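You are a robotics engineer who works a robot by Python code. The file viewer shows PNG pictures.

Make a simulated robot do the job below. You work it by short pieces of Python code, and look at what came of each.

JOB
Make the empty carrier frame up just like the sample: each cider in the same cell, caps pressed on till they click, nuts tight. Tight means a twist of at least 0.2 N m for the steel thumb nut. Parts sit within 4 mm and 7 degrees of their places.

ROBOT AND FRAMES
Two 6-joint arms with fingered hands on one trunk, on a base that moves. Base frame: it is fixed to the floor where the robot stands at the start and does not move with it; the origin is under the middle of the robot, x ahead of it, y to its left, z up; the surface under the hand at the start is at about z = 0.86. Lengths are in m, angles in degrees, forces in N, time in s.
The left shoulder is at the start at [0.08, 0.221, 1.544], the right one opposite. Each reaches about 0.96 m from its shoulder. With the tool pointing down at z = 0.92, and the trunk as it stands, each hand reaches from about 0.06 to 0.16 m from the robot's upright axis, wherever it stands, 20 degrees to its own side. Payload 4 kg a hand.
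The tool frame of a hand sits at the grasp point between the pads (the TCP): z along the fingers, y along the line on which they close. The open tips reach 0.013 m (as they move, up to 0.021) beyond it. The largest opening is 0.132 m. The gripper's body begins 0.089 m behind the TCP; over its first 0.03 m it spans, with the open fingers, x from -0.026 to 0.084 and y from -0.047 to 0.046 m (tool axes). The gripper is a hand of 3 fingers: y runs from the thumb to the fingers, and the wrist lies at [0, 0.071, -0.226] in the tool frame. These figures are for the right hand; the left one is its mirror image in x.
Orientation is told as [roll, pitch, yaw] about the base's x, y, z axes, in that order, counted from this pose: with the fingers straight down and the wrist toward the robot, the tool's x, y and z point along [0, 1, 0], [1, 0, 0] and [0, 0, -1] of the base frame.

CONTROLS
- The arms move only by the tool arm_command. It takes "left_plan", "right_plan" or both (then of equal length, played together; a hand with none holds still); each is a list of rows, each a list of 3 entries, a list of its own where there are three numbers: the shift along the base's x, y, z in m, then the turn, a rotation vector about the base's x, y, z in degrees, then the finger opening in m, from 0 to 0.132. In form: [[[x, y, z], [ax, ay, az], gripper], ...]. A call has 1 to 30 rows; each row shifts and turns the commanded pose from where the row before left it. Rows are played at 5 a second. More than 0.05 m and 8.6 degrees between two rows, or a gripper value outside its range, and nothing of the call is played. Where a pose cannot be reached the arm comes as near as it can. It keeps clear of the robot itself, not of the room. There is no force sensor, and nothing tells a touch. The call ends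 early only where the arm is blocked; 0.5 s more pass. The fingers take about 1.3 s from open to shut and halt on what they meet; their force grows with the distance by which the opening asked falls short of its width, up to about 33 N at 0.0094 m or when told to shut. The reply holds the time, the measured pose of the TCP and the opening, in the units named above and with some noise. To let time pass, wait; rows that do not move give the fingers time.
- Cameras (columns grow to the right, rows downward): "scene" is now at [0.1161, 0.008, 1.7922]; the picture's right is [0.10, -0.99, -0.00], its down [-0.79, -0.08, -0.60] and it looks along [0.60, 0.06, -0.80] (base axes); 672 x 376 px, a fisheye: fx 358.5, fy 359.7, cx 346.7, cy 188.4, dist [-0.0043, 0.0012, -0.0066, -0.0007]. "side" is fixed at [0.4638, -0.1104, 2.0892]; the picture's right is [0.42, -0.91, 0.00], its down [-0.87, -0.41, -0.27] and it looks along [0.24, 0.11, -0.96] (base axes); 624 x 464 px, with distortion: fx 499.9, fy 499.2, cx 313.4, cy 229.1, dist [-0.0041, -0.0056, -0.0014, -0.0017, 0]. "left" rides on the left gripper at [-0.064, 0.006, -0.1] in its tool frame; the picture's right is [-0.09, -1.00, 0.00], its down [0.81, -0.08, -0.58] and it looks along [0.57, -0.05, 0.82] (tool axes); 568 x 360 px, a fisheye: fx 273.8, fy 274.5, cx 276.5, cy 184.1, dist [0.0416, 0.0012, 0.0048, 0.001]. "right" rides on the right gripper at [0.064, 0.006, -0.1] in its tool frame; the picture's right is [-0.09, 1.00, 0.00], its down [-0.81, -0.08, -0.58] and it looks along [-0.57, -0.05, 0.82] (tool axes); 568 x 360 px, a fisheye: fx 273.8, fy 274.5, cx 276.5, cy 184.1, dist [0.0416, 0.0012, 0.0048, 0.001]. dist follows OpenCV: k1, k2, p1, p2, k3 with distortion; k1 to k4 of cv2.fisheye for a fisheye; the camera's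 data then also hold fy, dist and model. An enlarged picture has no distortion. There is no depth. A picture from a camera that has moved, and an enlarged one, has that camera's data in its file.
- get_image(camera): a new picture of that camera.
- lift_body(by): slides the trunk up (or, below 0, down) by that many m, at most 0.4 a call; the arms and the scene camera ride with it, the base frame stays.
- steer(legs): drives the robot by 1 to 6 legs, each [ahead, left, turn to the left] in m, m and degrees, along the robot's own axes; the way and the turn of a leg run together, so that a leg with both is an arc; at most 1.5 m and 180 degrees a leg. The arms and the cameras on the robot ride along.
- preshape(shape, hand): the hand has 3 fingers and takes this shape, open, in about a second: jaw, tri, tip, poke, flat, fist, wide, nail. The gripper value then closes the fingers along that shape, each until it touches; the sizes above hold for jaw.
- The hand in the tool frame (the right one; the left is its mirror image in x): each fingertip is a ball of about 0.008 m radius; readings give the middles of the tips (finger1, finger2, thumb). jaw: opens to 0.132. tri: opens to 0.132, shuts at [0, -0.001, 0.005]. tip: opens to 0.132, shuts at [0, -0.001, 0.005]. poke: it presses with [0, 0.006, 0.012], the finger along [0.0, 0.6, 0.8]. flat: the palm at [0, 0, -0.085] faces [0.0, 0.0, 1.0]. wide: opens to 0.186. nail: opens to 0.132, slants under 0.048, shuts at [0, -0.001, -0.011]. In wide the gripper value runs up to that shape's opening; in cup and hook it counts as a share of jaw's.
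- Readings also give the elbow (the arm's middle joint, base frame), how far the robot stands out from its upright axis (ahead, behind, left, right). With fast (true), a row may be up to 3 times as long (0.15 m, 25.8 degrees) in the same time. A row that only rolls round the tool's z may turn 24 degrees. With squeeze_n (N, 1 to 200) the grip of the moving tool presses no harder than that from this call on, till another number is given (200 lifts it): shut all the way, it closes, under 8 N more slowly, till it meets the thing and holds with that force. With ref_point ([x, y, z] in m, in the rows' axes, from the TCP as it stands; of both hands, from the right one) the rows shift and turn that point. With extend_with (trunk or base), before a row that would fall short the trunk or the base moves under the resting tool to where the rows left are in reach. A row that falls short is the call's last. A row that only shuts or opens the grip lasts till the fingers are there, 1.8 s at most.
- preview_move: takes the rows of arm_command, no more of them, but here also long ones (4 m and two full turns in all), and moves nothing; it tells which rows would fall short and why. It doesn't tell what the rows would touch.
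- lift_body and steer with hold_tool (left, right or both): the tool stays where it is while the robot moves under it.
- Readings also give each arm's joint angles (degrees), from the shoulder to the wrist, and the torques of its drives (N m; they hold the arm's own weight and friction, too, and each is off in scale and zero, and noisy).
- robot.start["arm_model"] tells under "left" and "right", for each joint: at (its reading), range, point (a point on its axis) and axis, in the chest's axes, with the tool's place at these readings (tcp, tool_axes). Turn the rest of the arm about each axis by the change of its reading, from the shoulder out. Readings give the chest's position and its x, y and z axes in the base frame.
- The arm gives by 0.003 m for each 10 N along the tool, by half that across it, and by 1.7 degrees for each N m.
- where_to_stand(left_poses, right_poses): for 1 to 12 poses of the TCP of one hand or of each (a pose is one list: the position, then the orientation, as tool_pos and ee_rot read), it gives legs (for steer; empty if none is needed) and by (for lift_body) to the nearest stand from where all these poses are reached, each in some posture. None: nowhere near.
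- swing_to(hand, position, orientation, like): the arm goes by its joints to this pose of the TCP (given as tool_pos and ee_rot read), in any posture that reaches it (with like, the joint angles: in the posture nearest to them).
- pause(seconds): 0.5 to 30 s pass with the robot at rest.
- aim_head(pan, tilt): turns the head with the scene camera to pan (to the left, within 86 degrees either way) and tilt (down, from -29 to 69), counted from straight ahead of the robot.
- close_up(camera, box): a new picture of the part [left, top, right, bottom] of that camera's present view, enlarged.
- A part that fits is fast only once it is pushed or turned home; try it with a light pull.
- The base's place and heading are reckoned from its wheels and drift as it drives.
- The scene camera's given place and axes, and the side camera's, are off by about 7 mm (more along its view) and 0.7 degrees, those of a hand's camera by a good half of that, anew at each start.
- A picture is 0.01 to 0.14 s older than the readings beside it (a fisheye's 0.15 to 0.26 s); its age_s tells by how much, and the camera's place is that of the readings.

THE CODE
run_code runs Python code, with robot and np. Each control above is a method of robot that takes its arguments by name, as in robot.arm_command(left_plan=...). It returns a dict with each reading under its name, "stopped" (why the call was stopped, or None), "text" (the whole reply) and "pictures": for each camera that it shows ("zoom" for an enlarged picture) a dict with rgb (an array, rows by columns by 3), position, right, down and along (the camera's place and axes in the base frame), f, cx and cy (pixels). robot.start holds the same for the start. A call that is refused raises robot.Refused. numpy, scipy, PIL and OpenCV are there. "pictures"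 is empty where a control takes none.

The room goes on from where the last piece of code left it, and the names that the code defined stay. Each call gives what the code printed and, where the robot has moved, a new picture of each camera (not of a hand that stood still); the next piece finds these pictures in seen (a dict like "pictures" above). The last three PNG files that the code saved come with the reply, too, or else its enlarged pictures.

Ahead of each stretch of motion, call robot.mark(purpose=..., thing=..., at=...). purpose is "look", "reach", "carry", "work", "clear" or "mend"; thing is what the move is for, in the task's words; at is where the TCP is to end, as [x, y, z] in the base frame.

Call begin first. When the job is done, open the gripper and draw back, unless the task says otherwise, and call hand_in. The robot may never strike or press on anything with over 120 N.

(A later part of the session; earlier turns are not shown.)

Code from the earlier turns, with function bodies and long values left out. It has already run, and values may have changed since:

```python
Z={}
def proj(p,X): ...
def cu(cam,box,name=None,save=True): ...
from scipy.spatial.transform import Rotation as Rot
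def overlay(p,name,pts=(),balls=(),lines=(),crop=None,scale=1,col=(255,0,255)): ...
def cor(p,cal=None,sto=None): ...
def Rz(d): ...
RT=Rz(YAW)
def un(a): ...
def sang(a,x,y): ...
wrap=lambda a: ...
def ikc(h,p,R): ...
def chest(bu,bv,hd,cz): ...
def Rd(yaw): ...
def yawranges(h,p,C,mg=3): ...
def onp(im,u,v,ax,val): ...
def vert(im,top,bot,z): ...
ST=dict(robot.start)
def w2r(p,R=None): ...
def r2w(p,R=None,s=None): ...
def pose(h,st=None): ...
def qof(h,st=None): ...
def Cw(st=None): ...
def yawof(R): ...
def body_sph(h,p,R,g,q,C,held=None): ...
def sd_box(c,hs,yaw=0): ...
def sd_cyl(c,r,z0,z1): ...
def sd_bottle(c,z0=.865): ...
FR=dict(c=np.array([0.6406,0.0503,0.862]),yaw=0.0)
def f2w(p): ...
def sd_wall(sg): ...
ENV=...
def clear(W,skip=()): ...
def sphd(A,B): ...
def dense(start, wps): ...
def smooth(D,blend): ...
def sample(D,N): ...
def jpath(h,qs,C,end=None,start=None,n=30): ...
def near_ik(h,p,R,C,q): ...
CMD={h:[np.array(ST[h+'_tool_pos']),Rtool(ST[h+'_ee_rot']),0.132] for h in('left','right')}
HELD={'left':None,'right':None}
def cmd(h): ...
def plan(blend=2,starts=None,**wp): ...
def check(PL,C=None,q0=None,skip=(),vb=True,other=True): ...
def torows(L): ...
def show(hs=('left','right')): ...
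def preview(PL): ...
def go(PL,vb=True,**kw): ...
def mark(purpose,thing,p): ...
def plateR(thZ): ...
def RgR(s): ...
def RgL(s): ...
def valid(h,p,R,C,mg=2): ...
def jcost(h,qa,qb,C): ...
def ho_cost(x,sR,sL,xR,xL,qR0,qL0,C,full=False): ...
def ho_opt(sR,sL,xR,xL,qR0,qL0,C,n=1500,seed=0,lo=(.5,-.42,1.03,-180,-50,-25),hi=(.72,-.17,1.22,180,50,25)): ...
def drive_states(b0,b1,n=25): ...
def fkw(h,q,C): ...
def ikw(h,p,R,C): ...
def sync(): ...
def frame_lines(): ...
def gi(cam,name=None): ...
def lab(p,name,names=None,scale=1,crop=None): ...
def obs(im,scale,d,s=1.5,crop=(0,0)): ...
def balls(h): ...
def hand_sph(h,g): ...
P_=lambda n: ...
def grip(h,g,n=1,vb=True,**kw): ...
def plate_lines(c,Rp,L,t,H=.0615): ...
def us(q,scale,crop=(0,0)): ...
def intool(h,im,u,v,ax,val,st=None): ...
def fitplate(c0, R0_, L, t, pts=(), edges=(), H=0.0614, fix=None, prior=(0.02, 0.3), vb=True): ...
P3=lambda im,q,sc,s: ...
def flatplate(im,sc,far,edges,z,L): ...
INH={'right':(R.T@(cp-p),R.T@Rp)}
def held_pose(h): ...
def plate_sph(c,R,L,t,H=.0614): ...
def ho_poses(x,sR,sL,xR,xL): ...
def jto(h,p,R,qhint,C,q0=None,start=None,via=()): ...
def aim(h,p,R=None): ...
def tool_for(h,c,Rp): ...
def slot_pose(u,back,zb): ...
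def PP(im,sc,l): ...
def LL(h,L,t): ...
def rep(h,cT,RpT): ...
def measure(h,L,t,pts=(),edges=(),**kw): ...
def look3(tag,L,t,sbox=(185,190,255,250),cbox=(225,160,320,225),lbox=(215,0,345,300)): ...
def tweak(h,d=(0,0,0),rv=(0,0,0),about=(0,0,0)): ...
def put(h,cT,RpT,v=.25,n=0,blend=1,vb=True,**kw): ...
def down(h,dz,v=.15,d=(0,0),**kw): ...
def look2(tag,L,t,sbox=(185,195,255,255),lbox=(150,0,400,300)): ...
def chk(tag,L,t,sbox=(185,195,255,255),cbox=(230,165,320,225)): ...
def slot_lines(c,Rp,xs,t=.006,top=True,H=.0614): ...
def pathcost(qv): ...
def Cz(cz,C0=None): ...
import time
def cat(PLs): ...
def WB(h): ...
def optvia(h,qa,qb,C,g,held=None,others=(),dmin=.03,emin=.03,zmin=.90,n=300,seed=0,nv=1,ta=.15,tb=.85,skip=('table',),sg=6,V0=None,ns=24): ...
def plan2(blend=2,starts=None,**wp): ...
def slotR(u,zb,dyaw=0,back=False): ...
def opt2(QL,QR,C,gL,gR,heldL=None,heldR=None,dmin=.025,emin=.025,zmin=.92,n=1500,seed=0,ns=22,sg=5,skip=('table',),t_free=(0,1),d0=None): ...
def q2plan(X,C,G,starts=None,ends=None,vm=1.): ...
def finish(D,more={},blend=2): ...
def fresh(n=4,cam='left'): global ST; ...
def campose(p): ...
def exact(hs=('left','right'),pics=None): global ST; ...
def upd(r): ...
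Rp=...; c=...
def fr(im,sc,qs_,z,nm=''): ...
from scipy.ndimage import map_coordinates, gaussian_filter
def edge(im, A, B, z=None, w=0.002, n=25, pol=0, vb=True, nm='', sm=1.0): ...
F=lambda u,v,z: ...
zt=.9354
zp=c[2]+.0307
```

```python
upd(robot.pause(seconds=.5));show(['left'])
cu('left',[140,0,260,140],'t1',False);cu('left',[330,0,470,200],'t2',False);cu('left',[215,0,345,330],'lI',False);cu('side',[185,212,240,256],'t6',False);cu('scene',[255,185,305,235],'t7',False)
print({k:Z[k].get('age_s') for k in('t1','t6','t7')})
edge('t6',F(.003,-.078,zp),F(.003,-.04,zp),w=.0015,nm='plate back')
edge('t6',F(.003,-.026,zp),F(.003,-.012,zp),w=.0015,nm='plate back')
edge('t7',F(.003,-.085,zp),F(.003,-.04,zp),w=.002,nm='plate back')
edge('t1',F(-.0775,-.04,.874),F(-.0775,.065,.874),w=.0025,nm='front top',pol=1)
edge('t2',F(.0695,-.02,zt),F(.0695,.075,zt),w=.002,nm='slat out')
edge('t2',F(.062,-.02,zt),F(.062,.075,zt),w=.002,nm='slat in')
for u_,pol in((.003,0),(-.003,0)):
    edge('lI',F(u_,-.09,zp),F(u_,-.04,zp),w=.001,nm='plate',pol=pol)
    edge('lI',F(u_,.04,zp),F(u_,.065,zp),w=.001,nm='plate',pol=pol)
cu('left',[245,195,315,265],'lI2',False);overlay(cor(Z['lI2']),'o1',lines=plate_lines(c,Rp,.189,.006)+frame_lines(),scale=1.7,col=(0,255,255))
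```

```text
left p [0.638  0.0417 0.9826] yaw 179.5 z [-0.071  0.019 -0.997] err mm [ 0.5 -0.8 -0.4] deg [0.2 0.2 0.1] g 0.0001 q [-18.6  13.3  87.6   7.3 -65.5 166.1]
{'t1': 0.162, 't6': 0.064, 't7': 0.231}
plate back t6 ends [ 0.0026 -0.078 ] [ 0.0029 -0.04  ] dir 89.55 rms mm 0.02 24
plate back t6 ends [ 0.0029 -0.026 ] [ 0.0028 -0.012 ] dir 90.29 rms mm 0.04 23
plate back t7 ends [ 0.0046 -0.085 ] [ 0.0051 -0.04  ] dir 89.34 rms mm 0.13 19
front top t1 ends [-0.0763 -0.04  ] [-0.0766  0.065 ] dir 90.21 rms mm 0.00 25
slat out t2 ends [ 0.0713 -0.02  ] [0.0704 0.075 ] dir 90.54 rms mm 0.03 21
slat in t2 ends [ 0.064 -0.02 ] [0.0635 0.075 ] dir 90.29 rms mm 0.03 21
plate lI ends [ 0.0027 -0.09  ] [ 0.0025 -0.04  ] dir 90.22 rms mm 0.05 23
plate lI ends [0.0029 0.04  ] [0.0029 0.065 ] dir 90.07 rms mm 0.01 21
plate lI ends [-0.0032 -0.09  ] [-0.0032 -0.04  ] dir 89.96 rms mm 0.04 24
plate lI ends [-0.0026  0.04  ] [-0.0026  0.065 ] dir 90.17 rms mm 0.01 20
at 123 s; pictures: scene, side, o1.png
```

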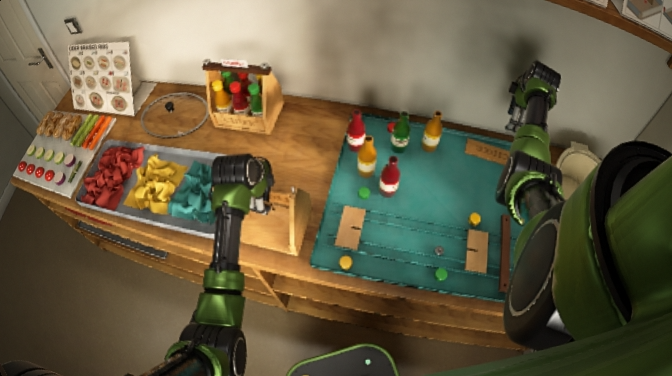

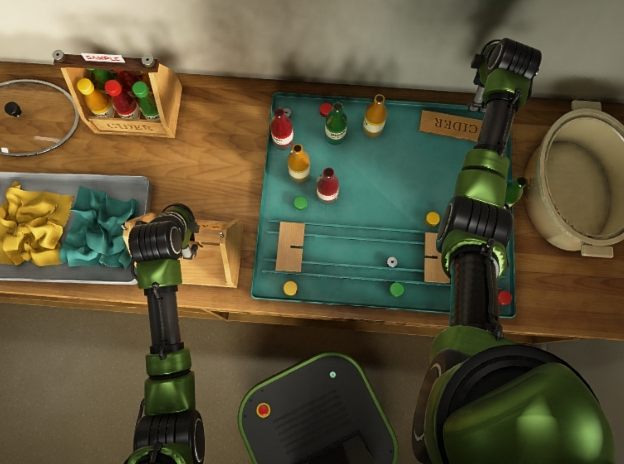

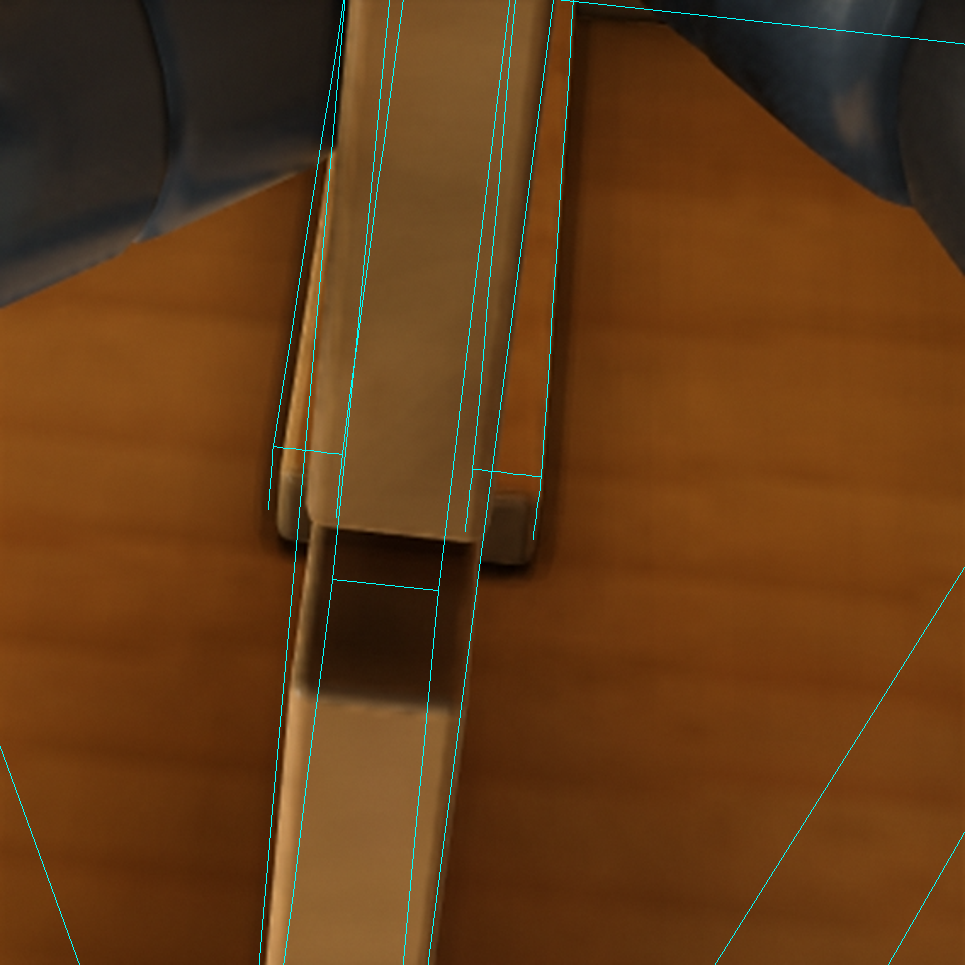

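```python
INH['left']=(np.array([-.0086,-.0028,.0166]),RgL(-1).T@Rot.from_rotvec(np.radians([3.95,-.85,.5])).as_matrix());HELD['left']=plate_sph(*INH['left'],.189,.006)
rep('left',*slotR(0,.9355))
def settle(): upd(robot.pause(seconds=.5))
pc_,Rc_,_=cmd('left')
pe=pc_+[-.0003,.0002,-.013]
mark('carry','long divider',pc_+[0,0,-.062])
PL=plan(blend=1,left=[dict(p=pc_+[-.0003,.0002,-.002],R=Rz(.3)@Rc_,n=2),dict(p=pe,v=.1)])
r=go(PL);settle();show(['left']);rep('left',*slotR(0,.9225))
cu('left',[215,0,345,330],'lJ',False);overlay(cor(Z['lJ']),'o1',lines=LL('left',.189,.006),scale=1.7,col=(0,255,255))
cu('side',[185,212,240,256],'sJ',False);overlay(cor(Z['sJ']),'o2',lines=LL('left',.189,.006)+frame_lines(),scale=1.5,col=(0,255,255))
```

```text
part off target mm [ 0.  -0.3 -0.2] deg [ 0.23  0.11 -0.02]
left p [0.6374 0.0443 0.9701] yaw 179.4 z [-0.07   0.018 -0.997] err mm [0.1 1.7 0.1] deg [ 0.2  0.2 -0.3] g 0.0001 q [-18.4  13.1  85.6   7.6 -63.4 165.6]
left p [0.6376 0.0444 0.9702] yaw 179.4 z [-0.07   0.018 -0.997] err mm [0.3 1.8 0.2] deg [ 0.2  0.2 -0.3] g 0.0001 q [-18.4  13.2  85.6   7.6 -63.4 165.6]
  part off target mm [-0.4  2.4  0.4] deg [ 0.18  0.06 -0.07]
at 125 s; pictures: scene, left, side, o1.png, o2.png
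```

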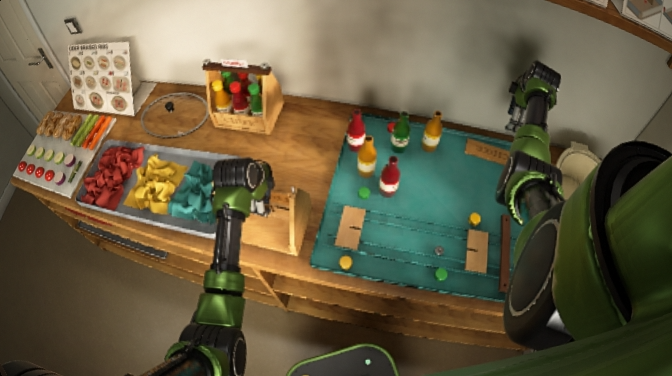

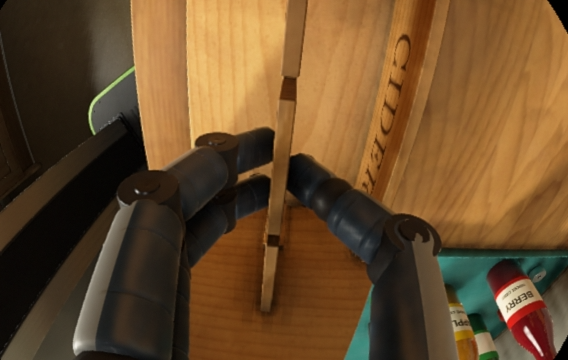

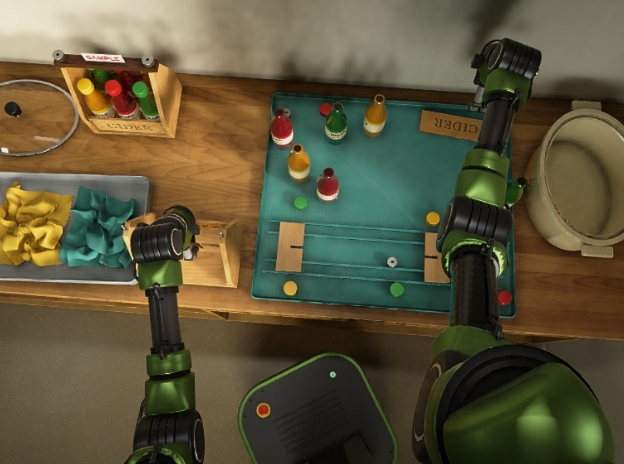

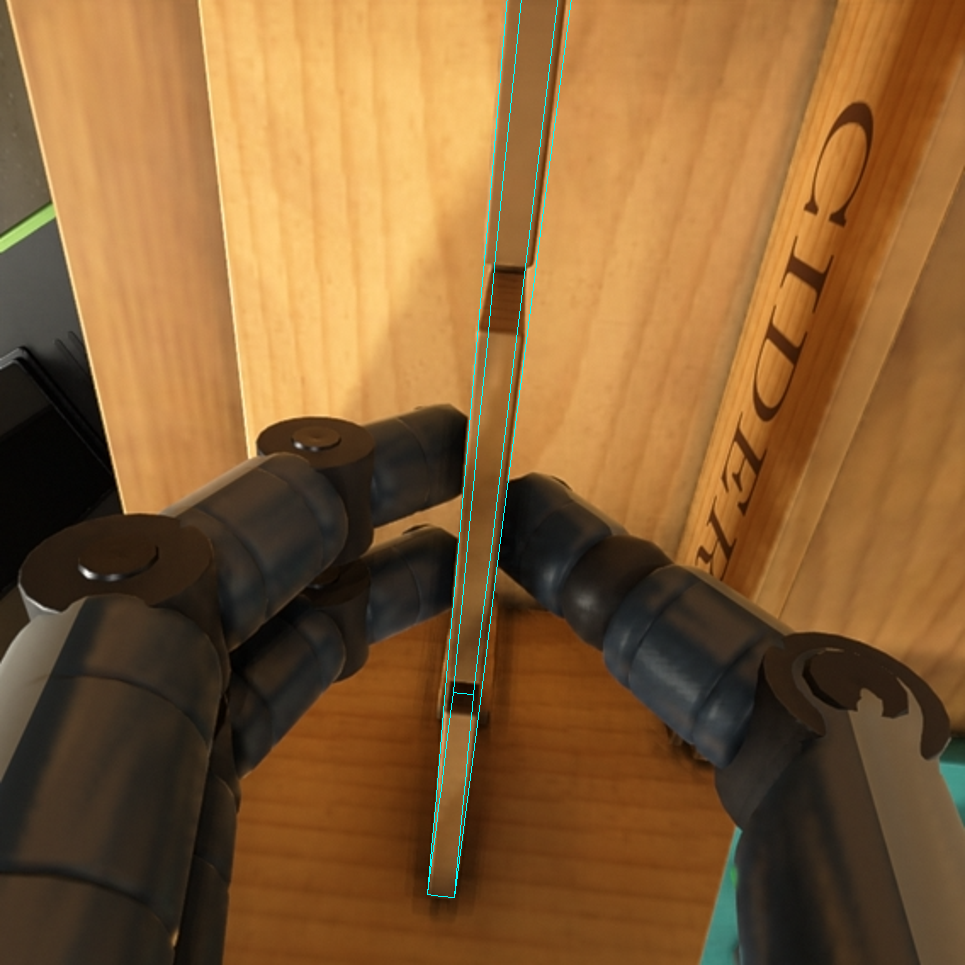

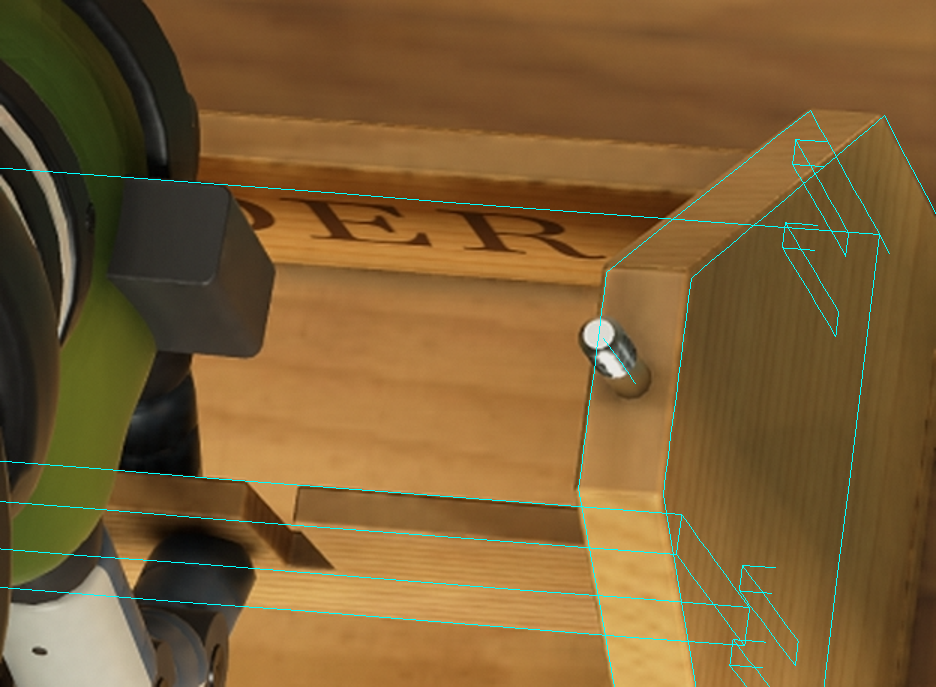

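```python
r=down('left',.0505,v=.18,d=(0,-.0008));settle();show(['left']);rep('left',*slotR(0,.874))
cu('left',[215,0,345,330],'lK',False);overlay(cor(Z['lK']),'o1',lines=LL('left',.189,.006),scale=1.7,col=(0,255,255))
cu('side',[185,222,240,266],'sK',False);overlay(cor(Z['sK']),'o2',lines=plate_lines(*slotR(0,.874),.189,.006)+frame_lines(),scale=1.5,col=(0,255,255))
```

```text
left p [0.6389 0.0435 0.9227] yaw 179.6 z [-0.071  0.019 -0.997] err mm [1.6 1.6 3.1] deg [ 0.2  0.3 -0.1] g 0.0001 q [-18.5  13.4  77.2   8.2 -55.3 164.3]
left p [0.6391 0.0436 0.9226] yaw 179.6 z [-0.071  0.019 -0.997] err mm [1.9 1.7 3. ] deg [ 0.2  0.2 -0.1] g 0.0001 q [-18.5  13.4  77.2   8.2 -55.3 164.3]
  part off target mm [1.1 1.5 1.3] deg [0.2  0.11 0.06]
at 127 s; pictures: scene, left, side, o1.png, o2.png
```

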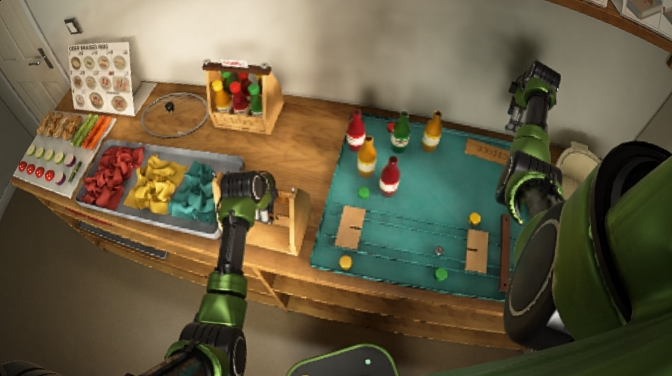

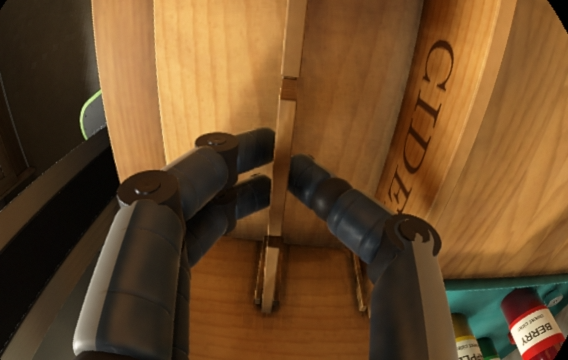

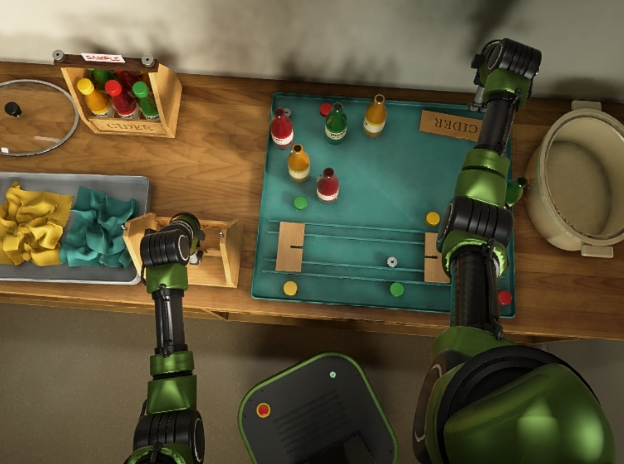

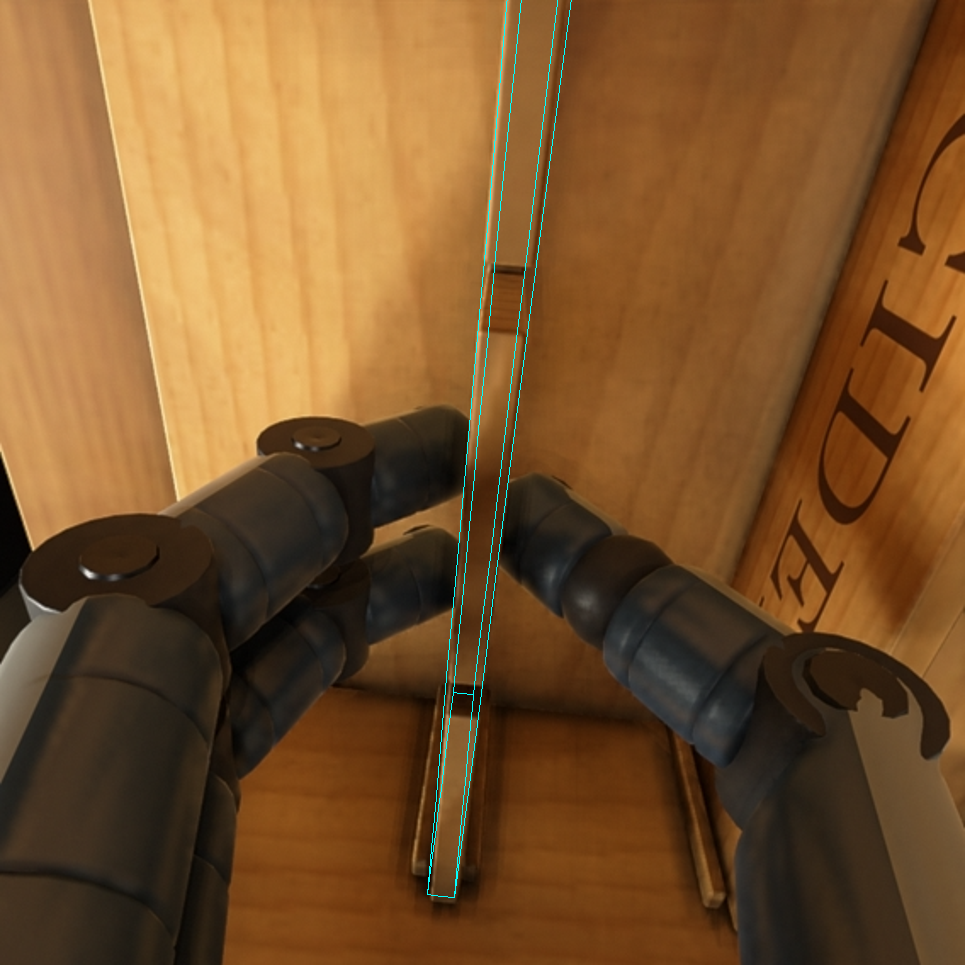

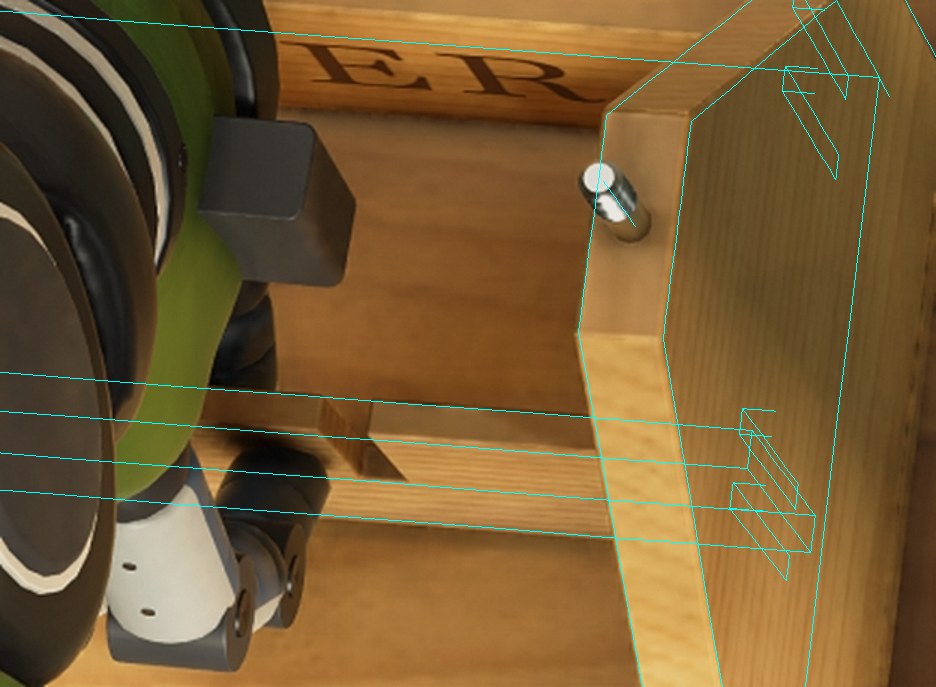

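```python
C=Cw();CH=Cz(1.583);CL=Cz(1.415)
HELD['left']=None
ENV['divL']=sd_box(f2w([0,0,.0425]),(.003,.0945,.0312))
qLf=near_ik('left',*tool_for('left',*slotR(-.0668,.97)),CH,qof('left'));print(qLf)
qR0=valid('right',[.688,-.35,.88],Rd(270),CL)[0];print(qR0)
t0=time.time()
for xR,xL in((-.047,.006),(.047,-.006)):
    x,I=ho_opt(1,-1,xR,xL,qR0,qLf,CH,n=300,lo=(.6,-.42,1.05,-90,-50,-25),hi=(.74,-.2,1.22,-20,10,25))
    print(xR,x.round(3),I,time.time()-t0)
    globals()['HO2_%d'%(xR>0)]=(x,I)
for q in([-25,45,62,5,-75,158],[-20,50,60,5,-80,158],[-30,50,60,5,-80,158],[-30,55,55,0,-75,155]):
    q=np.array(q,float)
    for CC in(C,CL,CH):
        p,R,_=fkw('left',q,CC);print(q,p.round(3),R[:,2].round(2),clear(body_sph('left',p,R,.03,q,CC)))
```

```text
[-16.4141   3.2556  99.3399   8.797  -67.6161 164.1139]
[  27.3377   -5.8083  113.8598   40.8049 -101.6794  104.3026]
-0.047 [  0.697  -0.265   1.05  -56.453 -33.274   4.106] {'c': np.float64(21.0), 'cR': np.float64(8.1), 'cL': np.float64(8.1), 'd': 0.032, 'e': 0.064, 'qR': array([ -16.7913,    9.0379,   90.7722,  -17.3154, -100.9222,  103.5614]), 'qL': array([-55.8985,  53.4289,  26.2909,   1.0138, -72.2459, 146.0491])} 12.235450029373169
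0.047 [  0.733  -0.201   1.071 -53.544 -32.033   5.884] {'c': np.float64(20.8), 'cR': np.float64(8.3), 'cL': np.float64(7.6), 'd': 0.031, 'e': 0.052, 'qR': array([ -23.2908,    5.2613,   97.2517,  -19.009 , -103.7362,  107.0873]), 'qL': array([-48.8348,  56.1949,  24.762 ,   1.206 , -71.723 , 140.8417])} 24.937700033187866
[-25.  45.  62.   5. -75. 158.] [0.797 0.021 1.135] [-0.11  0.15 -0.98] (0.1335750249457706, 'wallR', 5)
[-25.  45.  62.   5. -75. 158.] [0.797 0.021 1.008] [-0.11  0.15 -0.98] (0.07032792133831833, 'wallR', 35)
[-25.  45.  62.   5. -75. 158.] [0.797 0.021 1.176] [-0.11  0.15 -0.98] (0.14756144393735798, 'shelf', 26)
[-20.  50.  60.   5. -80. 158.] [0.796 0.081 1.178] [-0.16  0.14 -0.98] (0.13280416907998038, 'sample', 19)
[-20.  50.  60.   5. -80. 158.] [0.796 0.081 1.05 ] [-0.16  0.14 -0.98] (0.08774003575197756, 'wallR', 35)
[-20.  50.  60.   5. -80. 158.] [0.796 0.081 1.218] [-0.16  0.14 -0.98] (0.12476881324381073, 'shelf', 26)
[-30.  50.  60.   5. -80. 158.] [ 0.81  -0.037  1.178] [-0.13  0.17 -0.98] (0.13050166688709514, 'shelf', 28)
[-30.  50.  60.   5. -80. 158.] [ 0.81  -0.037  1.05 ] [-0.13  0.17 -0.98] (0.07202626613789956, 'wallR', 35)
[-30.  50.  60.   5. -80. 158.] [ 0.81  -0.037  1.218] [-0.13  0.17 -0.98] (0.11466533115151784, 'shelf', 26)
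[-30.  55.  55.   0. -75. 155.] [ 0.848 -0.012  1.213] [-0.04  0.27 -0.96] (0.09746246547303361, 'shelf', 26)
[-30.  55.  55.   0. -75. 155.] [ 0.848 -0.012  1.085] [-0.04  0.27 -0.96] (0.09125653015307691, 'wallR', 35)
[-30.  55.  55.   0. -75. 155.] [ 0.848 -0.012  1.253] [-0.04  0.27 -0.96] (0.07866972833599098, 'shelf', 25)
at 127 s; pictures: none, as the robot has not moved
```

```python
pw,Rw,_=fkw('left',np.array([-28,44,61,5,-75,158.]),C);print(pw)
pc_,Rc_,_=cmd('left')
PL=plan(blend=2,starts={'left':(pc_,Rc_,.03)},left=[dict(p=pc_+[0,0,.03],v=.5),dict(p=pc_+[.008,-.002,.12],v=.8),dict(p=pc_+[.07,-.012,.185],v=.8),dict(p=pw,R=Rw,g=.034,v=.8)])
o=check(PL,skip=('divL',))
for i,a in enumerate(PL['left']): print(i,a[0].round(3),clear(body_sph('left',*a,o['left']['qs'][2*i],C)))
```

```text
[ 0.7905 -0.0141  1.117 ]
left rows 12 margin (2.2, 7.0, 'j5') clear (0.0063, 'slatB', 19, 0.0) maxstep 9 q [-28.  44.  61.   5. -75. 158.]
arm-arm [ 0.3174 34.     40.     12.    ]
0 [0.637 0.042 0.92 ] (0.006290838188462112, 'slatB', 19)
1 [0.637 0.042 0.925] (0.009191906639979718, 'divL', 23)
2 [0.637 0.042 0.94 ] (0.0094468086007642, 'divL', 23)
3 [0.639 0.041 0.968] (0.018588629042299326, 'wallL', 29)
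4 [0.642 0.041 1.001] (0.024578249004973858, 'wallL', 29)
5 [0.649 0.039 1.033] (0.045613183760525304, 'wallL', 29)
6 [0.666 0.037 1.061] (0.05996496756590508, 'wallR', 4)
7 [0.689 0.033 1.085] (0.05848251343763421, 'wallR', 6)
8 [0.714 0.025 1.102] (0.06158626463891118, 'wallR', 5)
9 [0.739 0.013 1.109] (0.07245978701663586, 'wallR', 5)
10 [ 0.765 -0.001  1.113] (0.08888255560362564, 'wallR', 5)
11 [ 0.784 -0.011  1.116] (0.10322733944299585, 'wallR', 5)
12 [ 0.79  -0.014  1.117] (0.10883668217805312, 'wallR', 5)
at 127 s; pictures: none, as the robot has not moved
```

```python
PL=plan(blend=2,starts={'left':(pc_,Rc_,.03)},left=[dict(p=pc_+[0,0,.03],v=.5),dict(p=pc_+[.008,-.002,.12],R=Rz(-7)@Rc_,v=.8),dict(p=pc_+[.07,-.012,.185],R=Rw,v=.8),dict(p=pw,R=Rw,g=.034,v=.8)])
o=check(PL,skip=('divL',))
mark('clear','long divider',pw)
r=grip('left',.03,squeeze_n=200,vb=False)
r=go(PL)
def lift(by,hold=None):
    c0=np.array(ST['chest position'])
    r=upd(robot.lift_body(by=float(by),**({'hold_tool':hold} if hold else {})))
    if r['stopped']: print('STOPPED',r['stopped'])
    settle()
    dz=np.array(ST['chest position'])-c0;print('chest moved',dz,ST['trunk travel left (down, up)'])
    for h in('left','right'):
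        if hold not in(h,'both'): CMD[h][0]=CMD[h][0]+[0,0,by]
    show();return r
pr=pose('right')[0]
mark('reach','front slat',pr+[0,0,-.128])
r=lift(-.128)
cu('right',[170,0,400,260],'rM',False)
c2=np.array([1.0367,-.5893,.869]);Rp2=plateR(173.3)
overlay(cor(Z['rM']),'o1',lines=plate_lines(c2,Rp2,.189,.008),scale=1.6,col=(0,255,255))
cu('side',[140,205,250,290],'sM',False);overlay(cor(Z['sM']),'o2',lines=plate_lines(*slotR(0,.8745),.189,.006),scale=1.6,col=(0,255,255))
```

```text
left rows 11 margin (7.2, 1.5, 'j5') clear (0.0063, 'slatB', 19, 0.0) maxstep 8 q [-28.  44.  61.   5. -75. 158.]
arm-arm [ 0.3174 34.     40.     11.    ]
left p [ 0.7895 -0.0131  1.1183] yaw 163.7 z [-0.139  0.155 -0.978] err mm [-1.   1.   1.2] deg [-0.1  0.2  0.2] g 0.0335 q [-27.9  43.6  62.    5.  -75.5 158.2]
chest moved [ 0.0002  0.0002 -0.1269] [-0.668, 0.172]
left p [ 0.7902 -0.0139  0.9914] yaw 163.7 z [-0.137  0.155 -0.978] err mm [-0.3  0.2  2.4] deg [-0.1  0.   0.2] g 0.0335 q [-28.   43.7  61.9   5.  -75.4 158.2]
right p [ 1.0334 -0.5897  0.9229] yaw 176.7 z [ 0.001  0.003 -1.   ] err mm [ 0.6 -0.4  0. ] deg [ 0.2 -0.   0.2] g 0.0505 q [ 44.3  42.6  51.3   8.3 -54.5 167.3]
at 134 s; pictures: scene, right, left, side, o1.png, o2.png
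```

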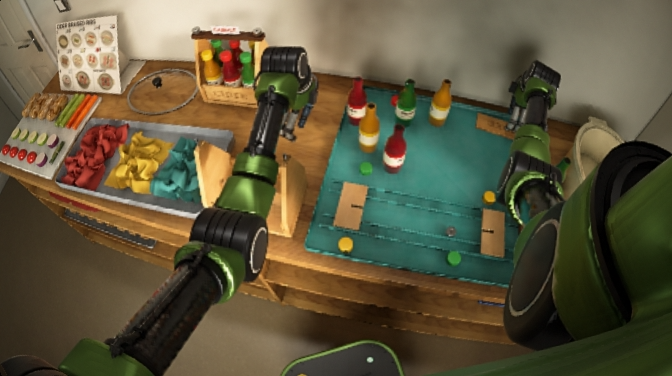

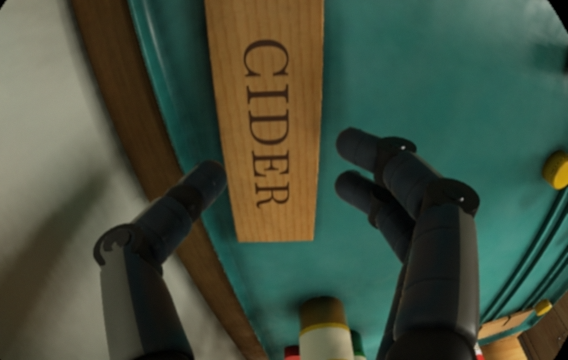

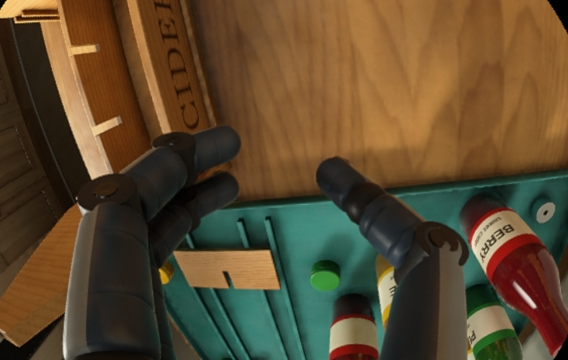

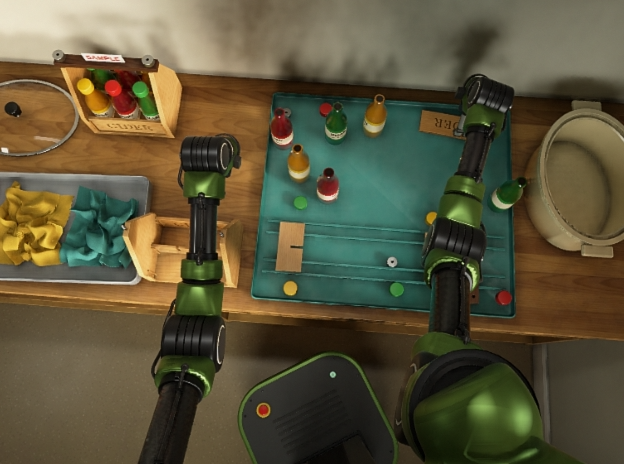

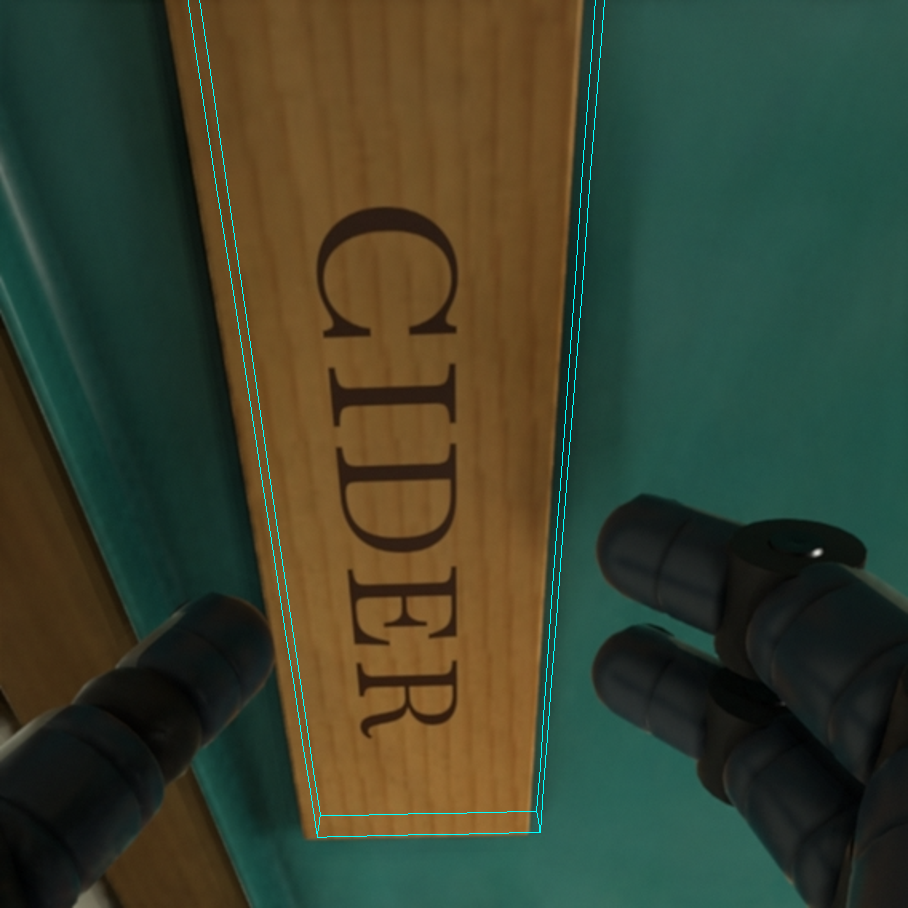

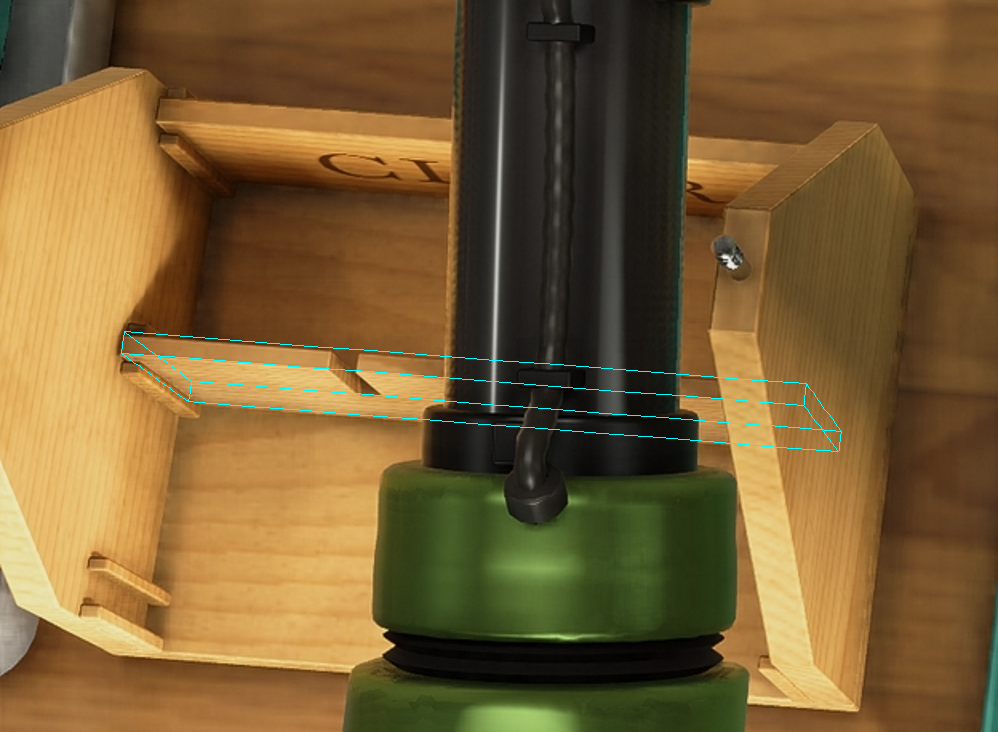

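```python
sync();C=Cw()
c2,th=flatplate('rM',1.6,[(303,838),(531,834)],[(165,0),(582,0)],.873,.189);print(c2,th)
th2=th+90;print(th2)
for yw in(th2,174.5,175.5):
    print(yw,near_ik('right',[c2[0],c2[1],.8785],Rd(yw),C,qof('right')))
print(ST["right joints allow a turn about the tool's z of"])
pg=np.array([c2[0],c2[1],.8785])
PL=plan(blend=1.5,right=[dict(**aim('right',pg+[0,0,.014],Rd(174)),v=.4)])
preview(PL)
```

```text
width 0.0629237407687125 0.061645893278440285
[ 1.04   -0.5893  0.873 ] 83.33534637244787
173.33534637244787
173.33534637244787 [ 43.5787  45.9478  37.5527   5.6409 -43.7495 171.0875]
174.5 [ 43.708   46.0071  37.4409   6.8313 -43.8391 169.233 ]
175.5 [ 43.8186  46.0672  37.3276   7.8477 -43.9292 167.645 ]
[0.0, -50.0]
every row is in reach
right fingertips at the last pose, as now bent (base frame): [[1.148, -0.213, 0.886], [1.141, -0.19, 0.886], [1.211, -0.185, 0.888]]
at 134 s; pictures: scene, side
```

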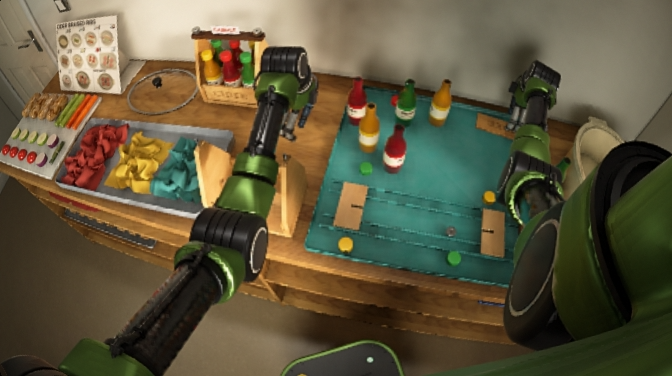

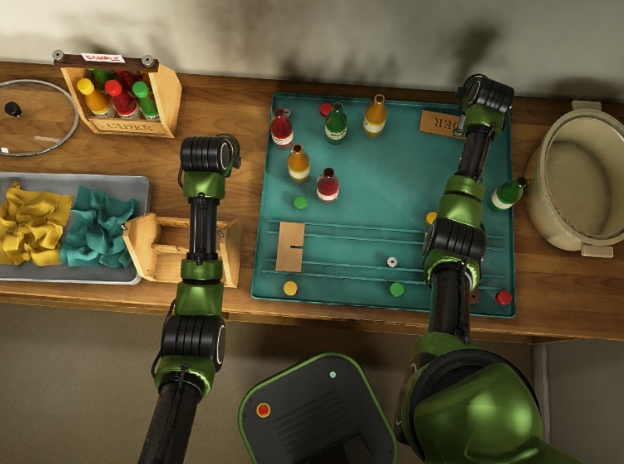

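```python
Rg=Rd(174.2)
mark('reach','front slat',pg)
PL=plan(blend=1.5,right=[dict(**aim('right',pg+[0,0,.0115],Rg),v=.35)])
r=go(PL);settle();show(['right'])
cu('right',[170,0,400,290],'rN',False)
c2b=c2-[0,0,.004];Rp2=plateR(th2)
overlay(cor(Z['rN']),'o1',lines=plate_lines(c2b,Rp2,.189,.008),scale=1.6,col=(0,255,255))
p,R=pose('right');print(R.T@(c2-p),ST['right_fingertips'])
```

```text
right p [ 1.0403 -0.5881  0.889 ] yaw 174.3 z [-0.002 -0.004 -1.   ] err mm [ 0.9  0.8 -1. ] deg [-0.1  0.1  0.3] g 0.0505 q [ 43.6  45.4  40.8   6.1 -46.5 170.2]
right p [ 1.0386 -0.5897  0.8883] yaw 174.3 z [-0.004 -0.005 -1.   ] err mm [-0.8 -0.8 -1.7] deg [-0.1  0.2  0.3] g 0.0505 q [ 43.6  45.3  40.7   6.1 -46.4 170.1]
[-0.0007 -0.0014  0.0153] [[0.0125, 0.0327, 0.0061], [-0.0131, 0.0341, 0.0066], [0.0004, -0.0349, 0.004]]
at 136 s; pictures: scene, right, side, o1.png
```

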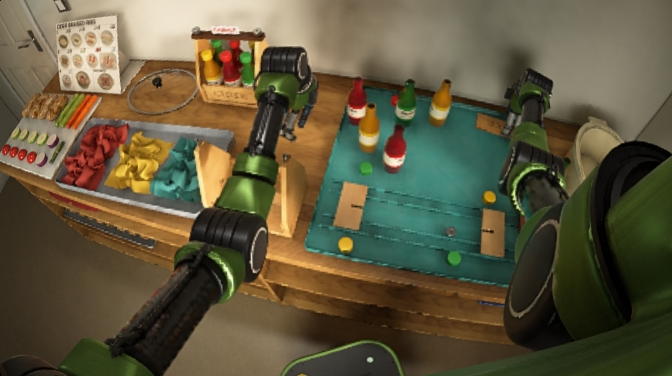

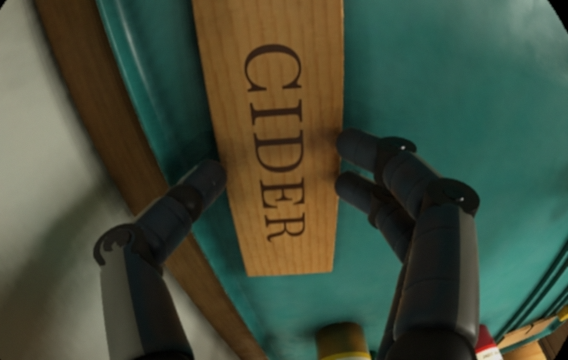

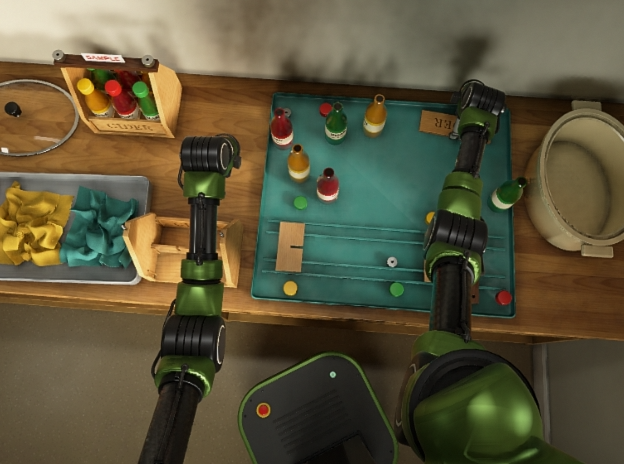

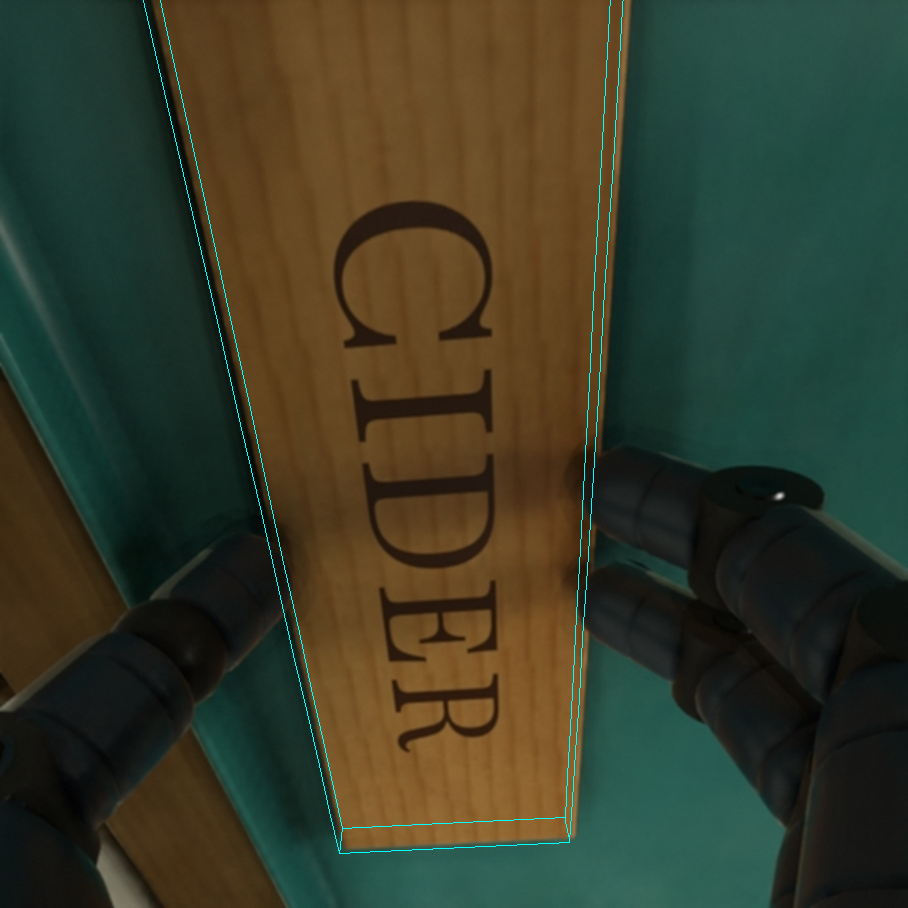

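```python
r=down('right',.0115,v=.2);print(ST['right_fingertips'])
r=grip('right',0,squeeze_n=16)
pc_,Rc_,_=cmd('right')
r=go(plan(blend=1,right=[dict(p=pc_+[0,0,.0045],n=2),dict(n=5)]),squeeze_n=8);print(ST['right_fingertips'])
cu('right',[170,0,400,290],'rO',False)
overlay(cor(Z['rO']),'o1',lines=plate_lines(c2b,Rp2,.189,.008),scale=1.6,col=(0,255,255))
```

```text
right p [ 1.0395 -0.588   0.8824] yaw 174.2 z [-0.004 -0.005 -1.   ] err mm [0.1 0.9 3.9] deg [-0.1  0.2  0.2] g 0.0512 q [ 43.6  46.4  37.5   6.3 -44.3 169.9]
[[0.0122, 0.0335, 0.0052], [-0.0123, 0.0343, 0.0054], [0.0004, -0.0349, 0.004]]
right p [ 1.0406 -0.5898  0.8813] yaw 174.2 z [-0.004 -0.007 -1.   ] err mm [ 1.2 -0.9  2.8] deg [-0.2  0.2  0.2] g 0.0511 q [ 43.6  46.7  36.9   6.2 -44.1 169.9]
  tips [[0.0119, 0.0327, 0.0055], [-0.0123, 0.0343, 0.0054], [0.0004, -0.0349, 0.004]]
right p [ 1.0396 -0.5886  0.8836] yaw 174.2 z [-0.003 -0.005 -1.   ] err mm [0.2 0.3 0.6] deg [-0.1  0.1  0.2] g 0.045 q [ 43.6  45.8  38.9   6.  -45.1 170.1]
[[0.0122, 0.0302, 0.0047], [-0.0124, 0.0297, 0.0052], [-0.0003, -0.0314, 0.0042]]
at 140 s; pictures: scene, right, side, o1.png
```

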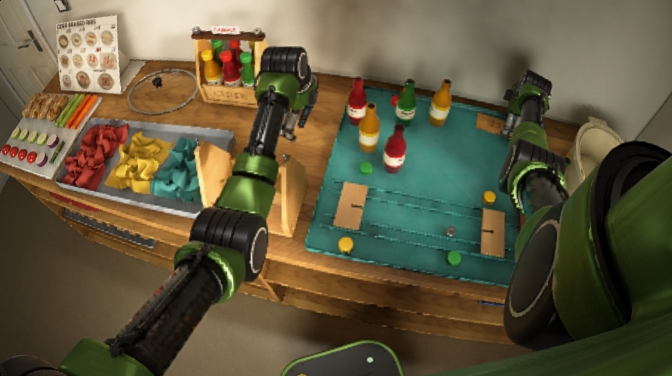

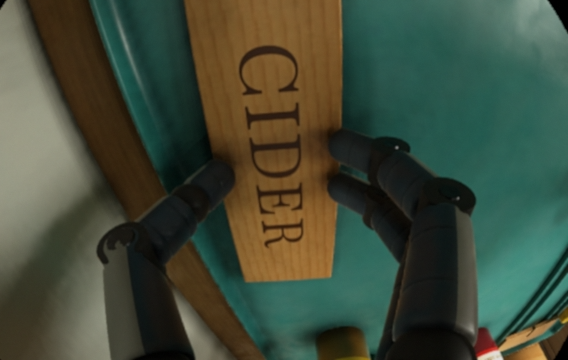

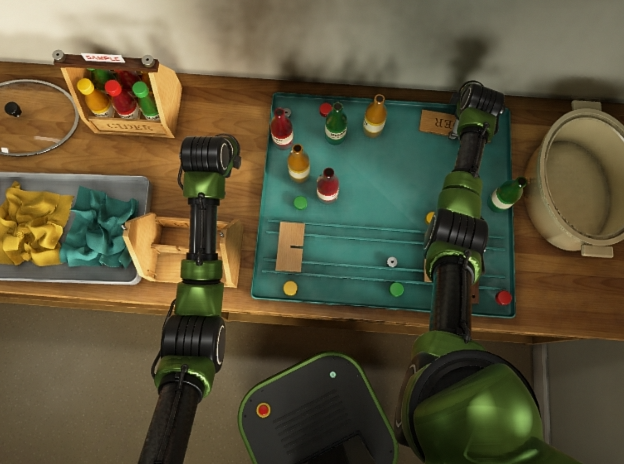

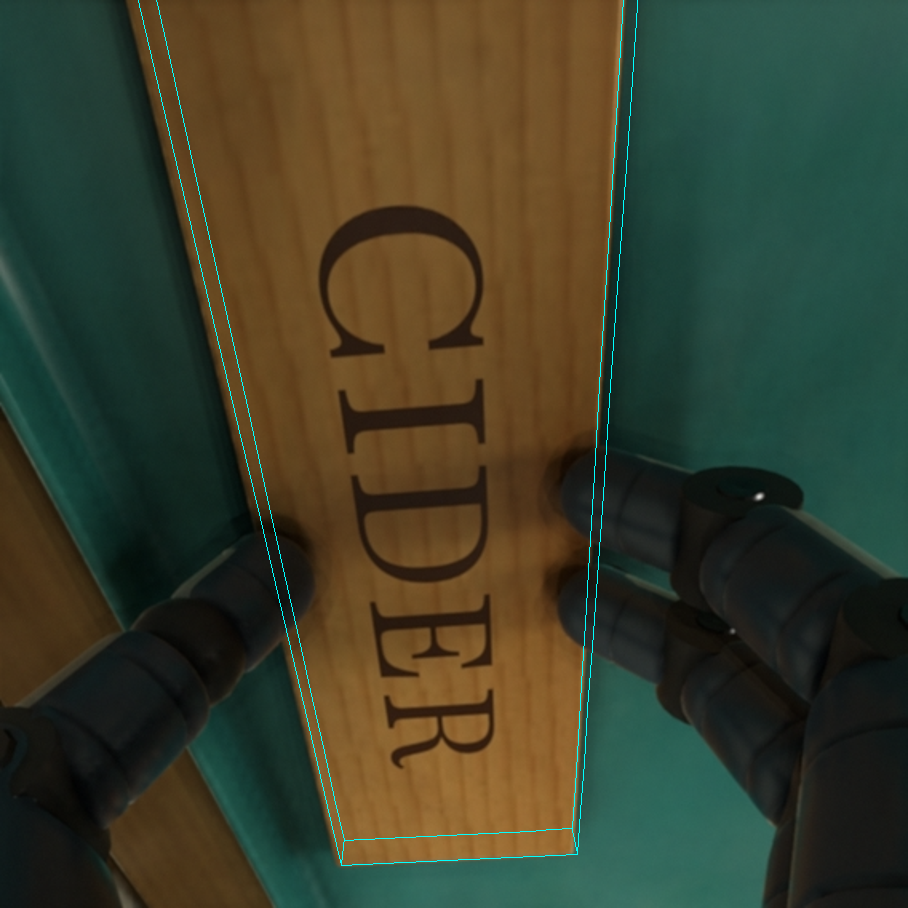

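```python
pc_,Rc_,_=cmd('right')
mark('carry','front slat',[.716,-.345,.8925])
r=go(plan(blend=1,right=[dict(p=pc_+[0,0,.006],R=Rz(.5)@Rc_,v=.06),dict(p=pc_+[-.003,0,.022],R=Rz(2)@Rc_,v=.13)]),squeeze_n=6);print(ST['right_fingertips'])
INH['right']=(np.array([0,-.0018,.0155]),RgR(1).T);HELD['right']=plate_sph(*INH['right'],.189,.008)
cu('right',[170,0,400,290],'rP',False)
overlay(cor(Z['rP']),'o1',lines=LL('right',.189,.008),scale=1.6,col=(0,255,255))
```

```text
right p [ 1.0367 -0.588   0.9033] yaw 175.9 z [-0.001 -0.002 -1.   ] err mm [ 0.3  0.9 -1.7] deg [ 0.1  0.  -0.1] g 0.0448 q [ 43.9  43.7  46.3   7.4 -50.4 168.2]
[[0.0122, 0.0302, 0.0047], [-0.0124, 0.0297, 0.0052], [-0.0003, -0.0314, 0.0042]]
at 141 s; pictures: scene, right, side, o1.png
```

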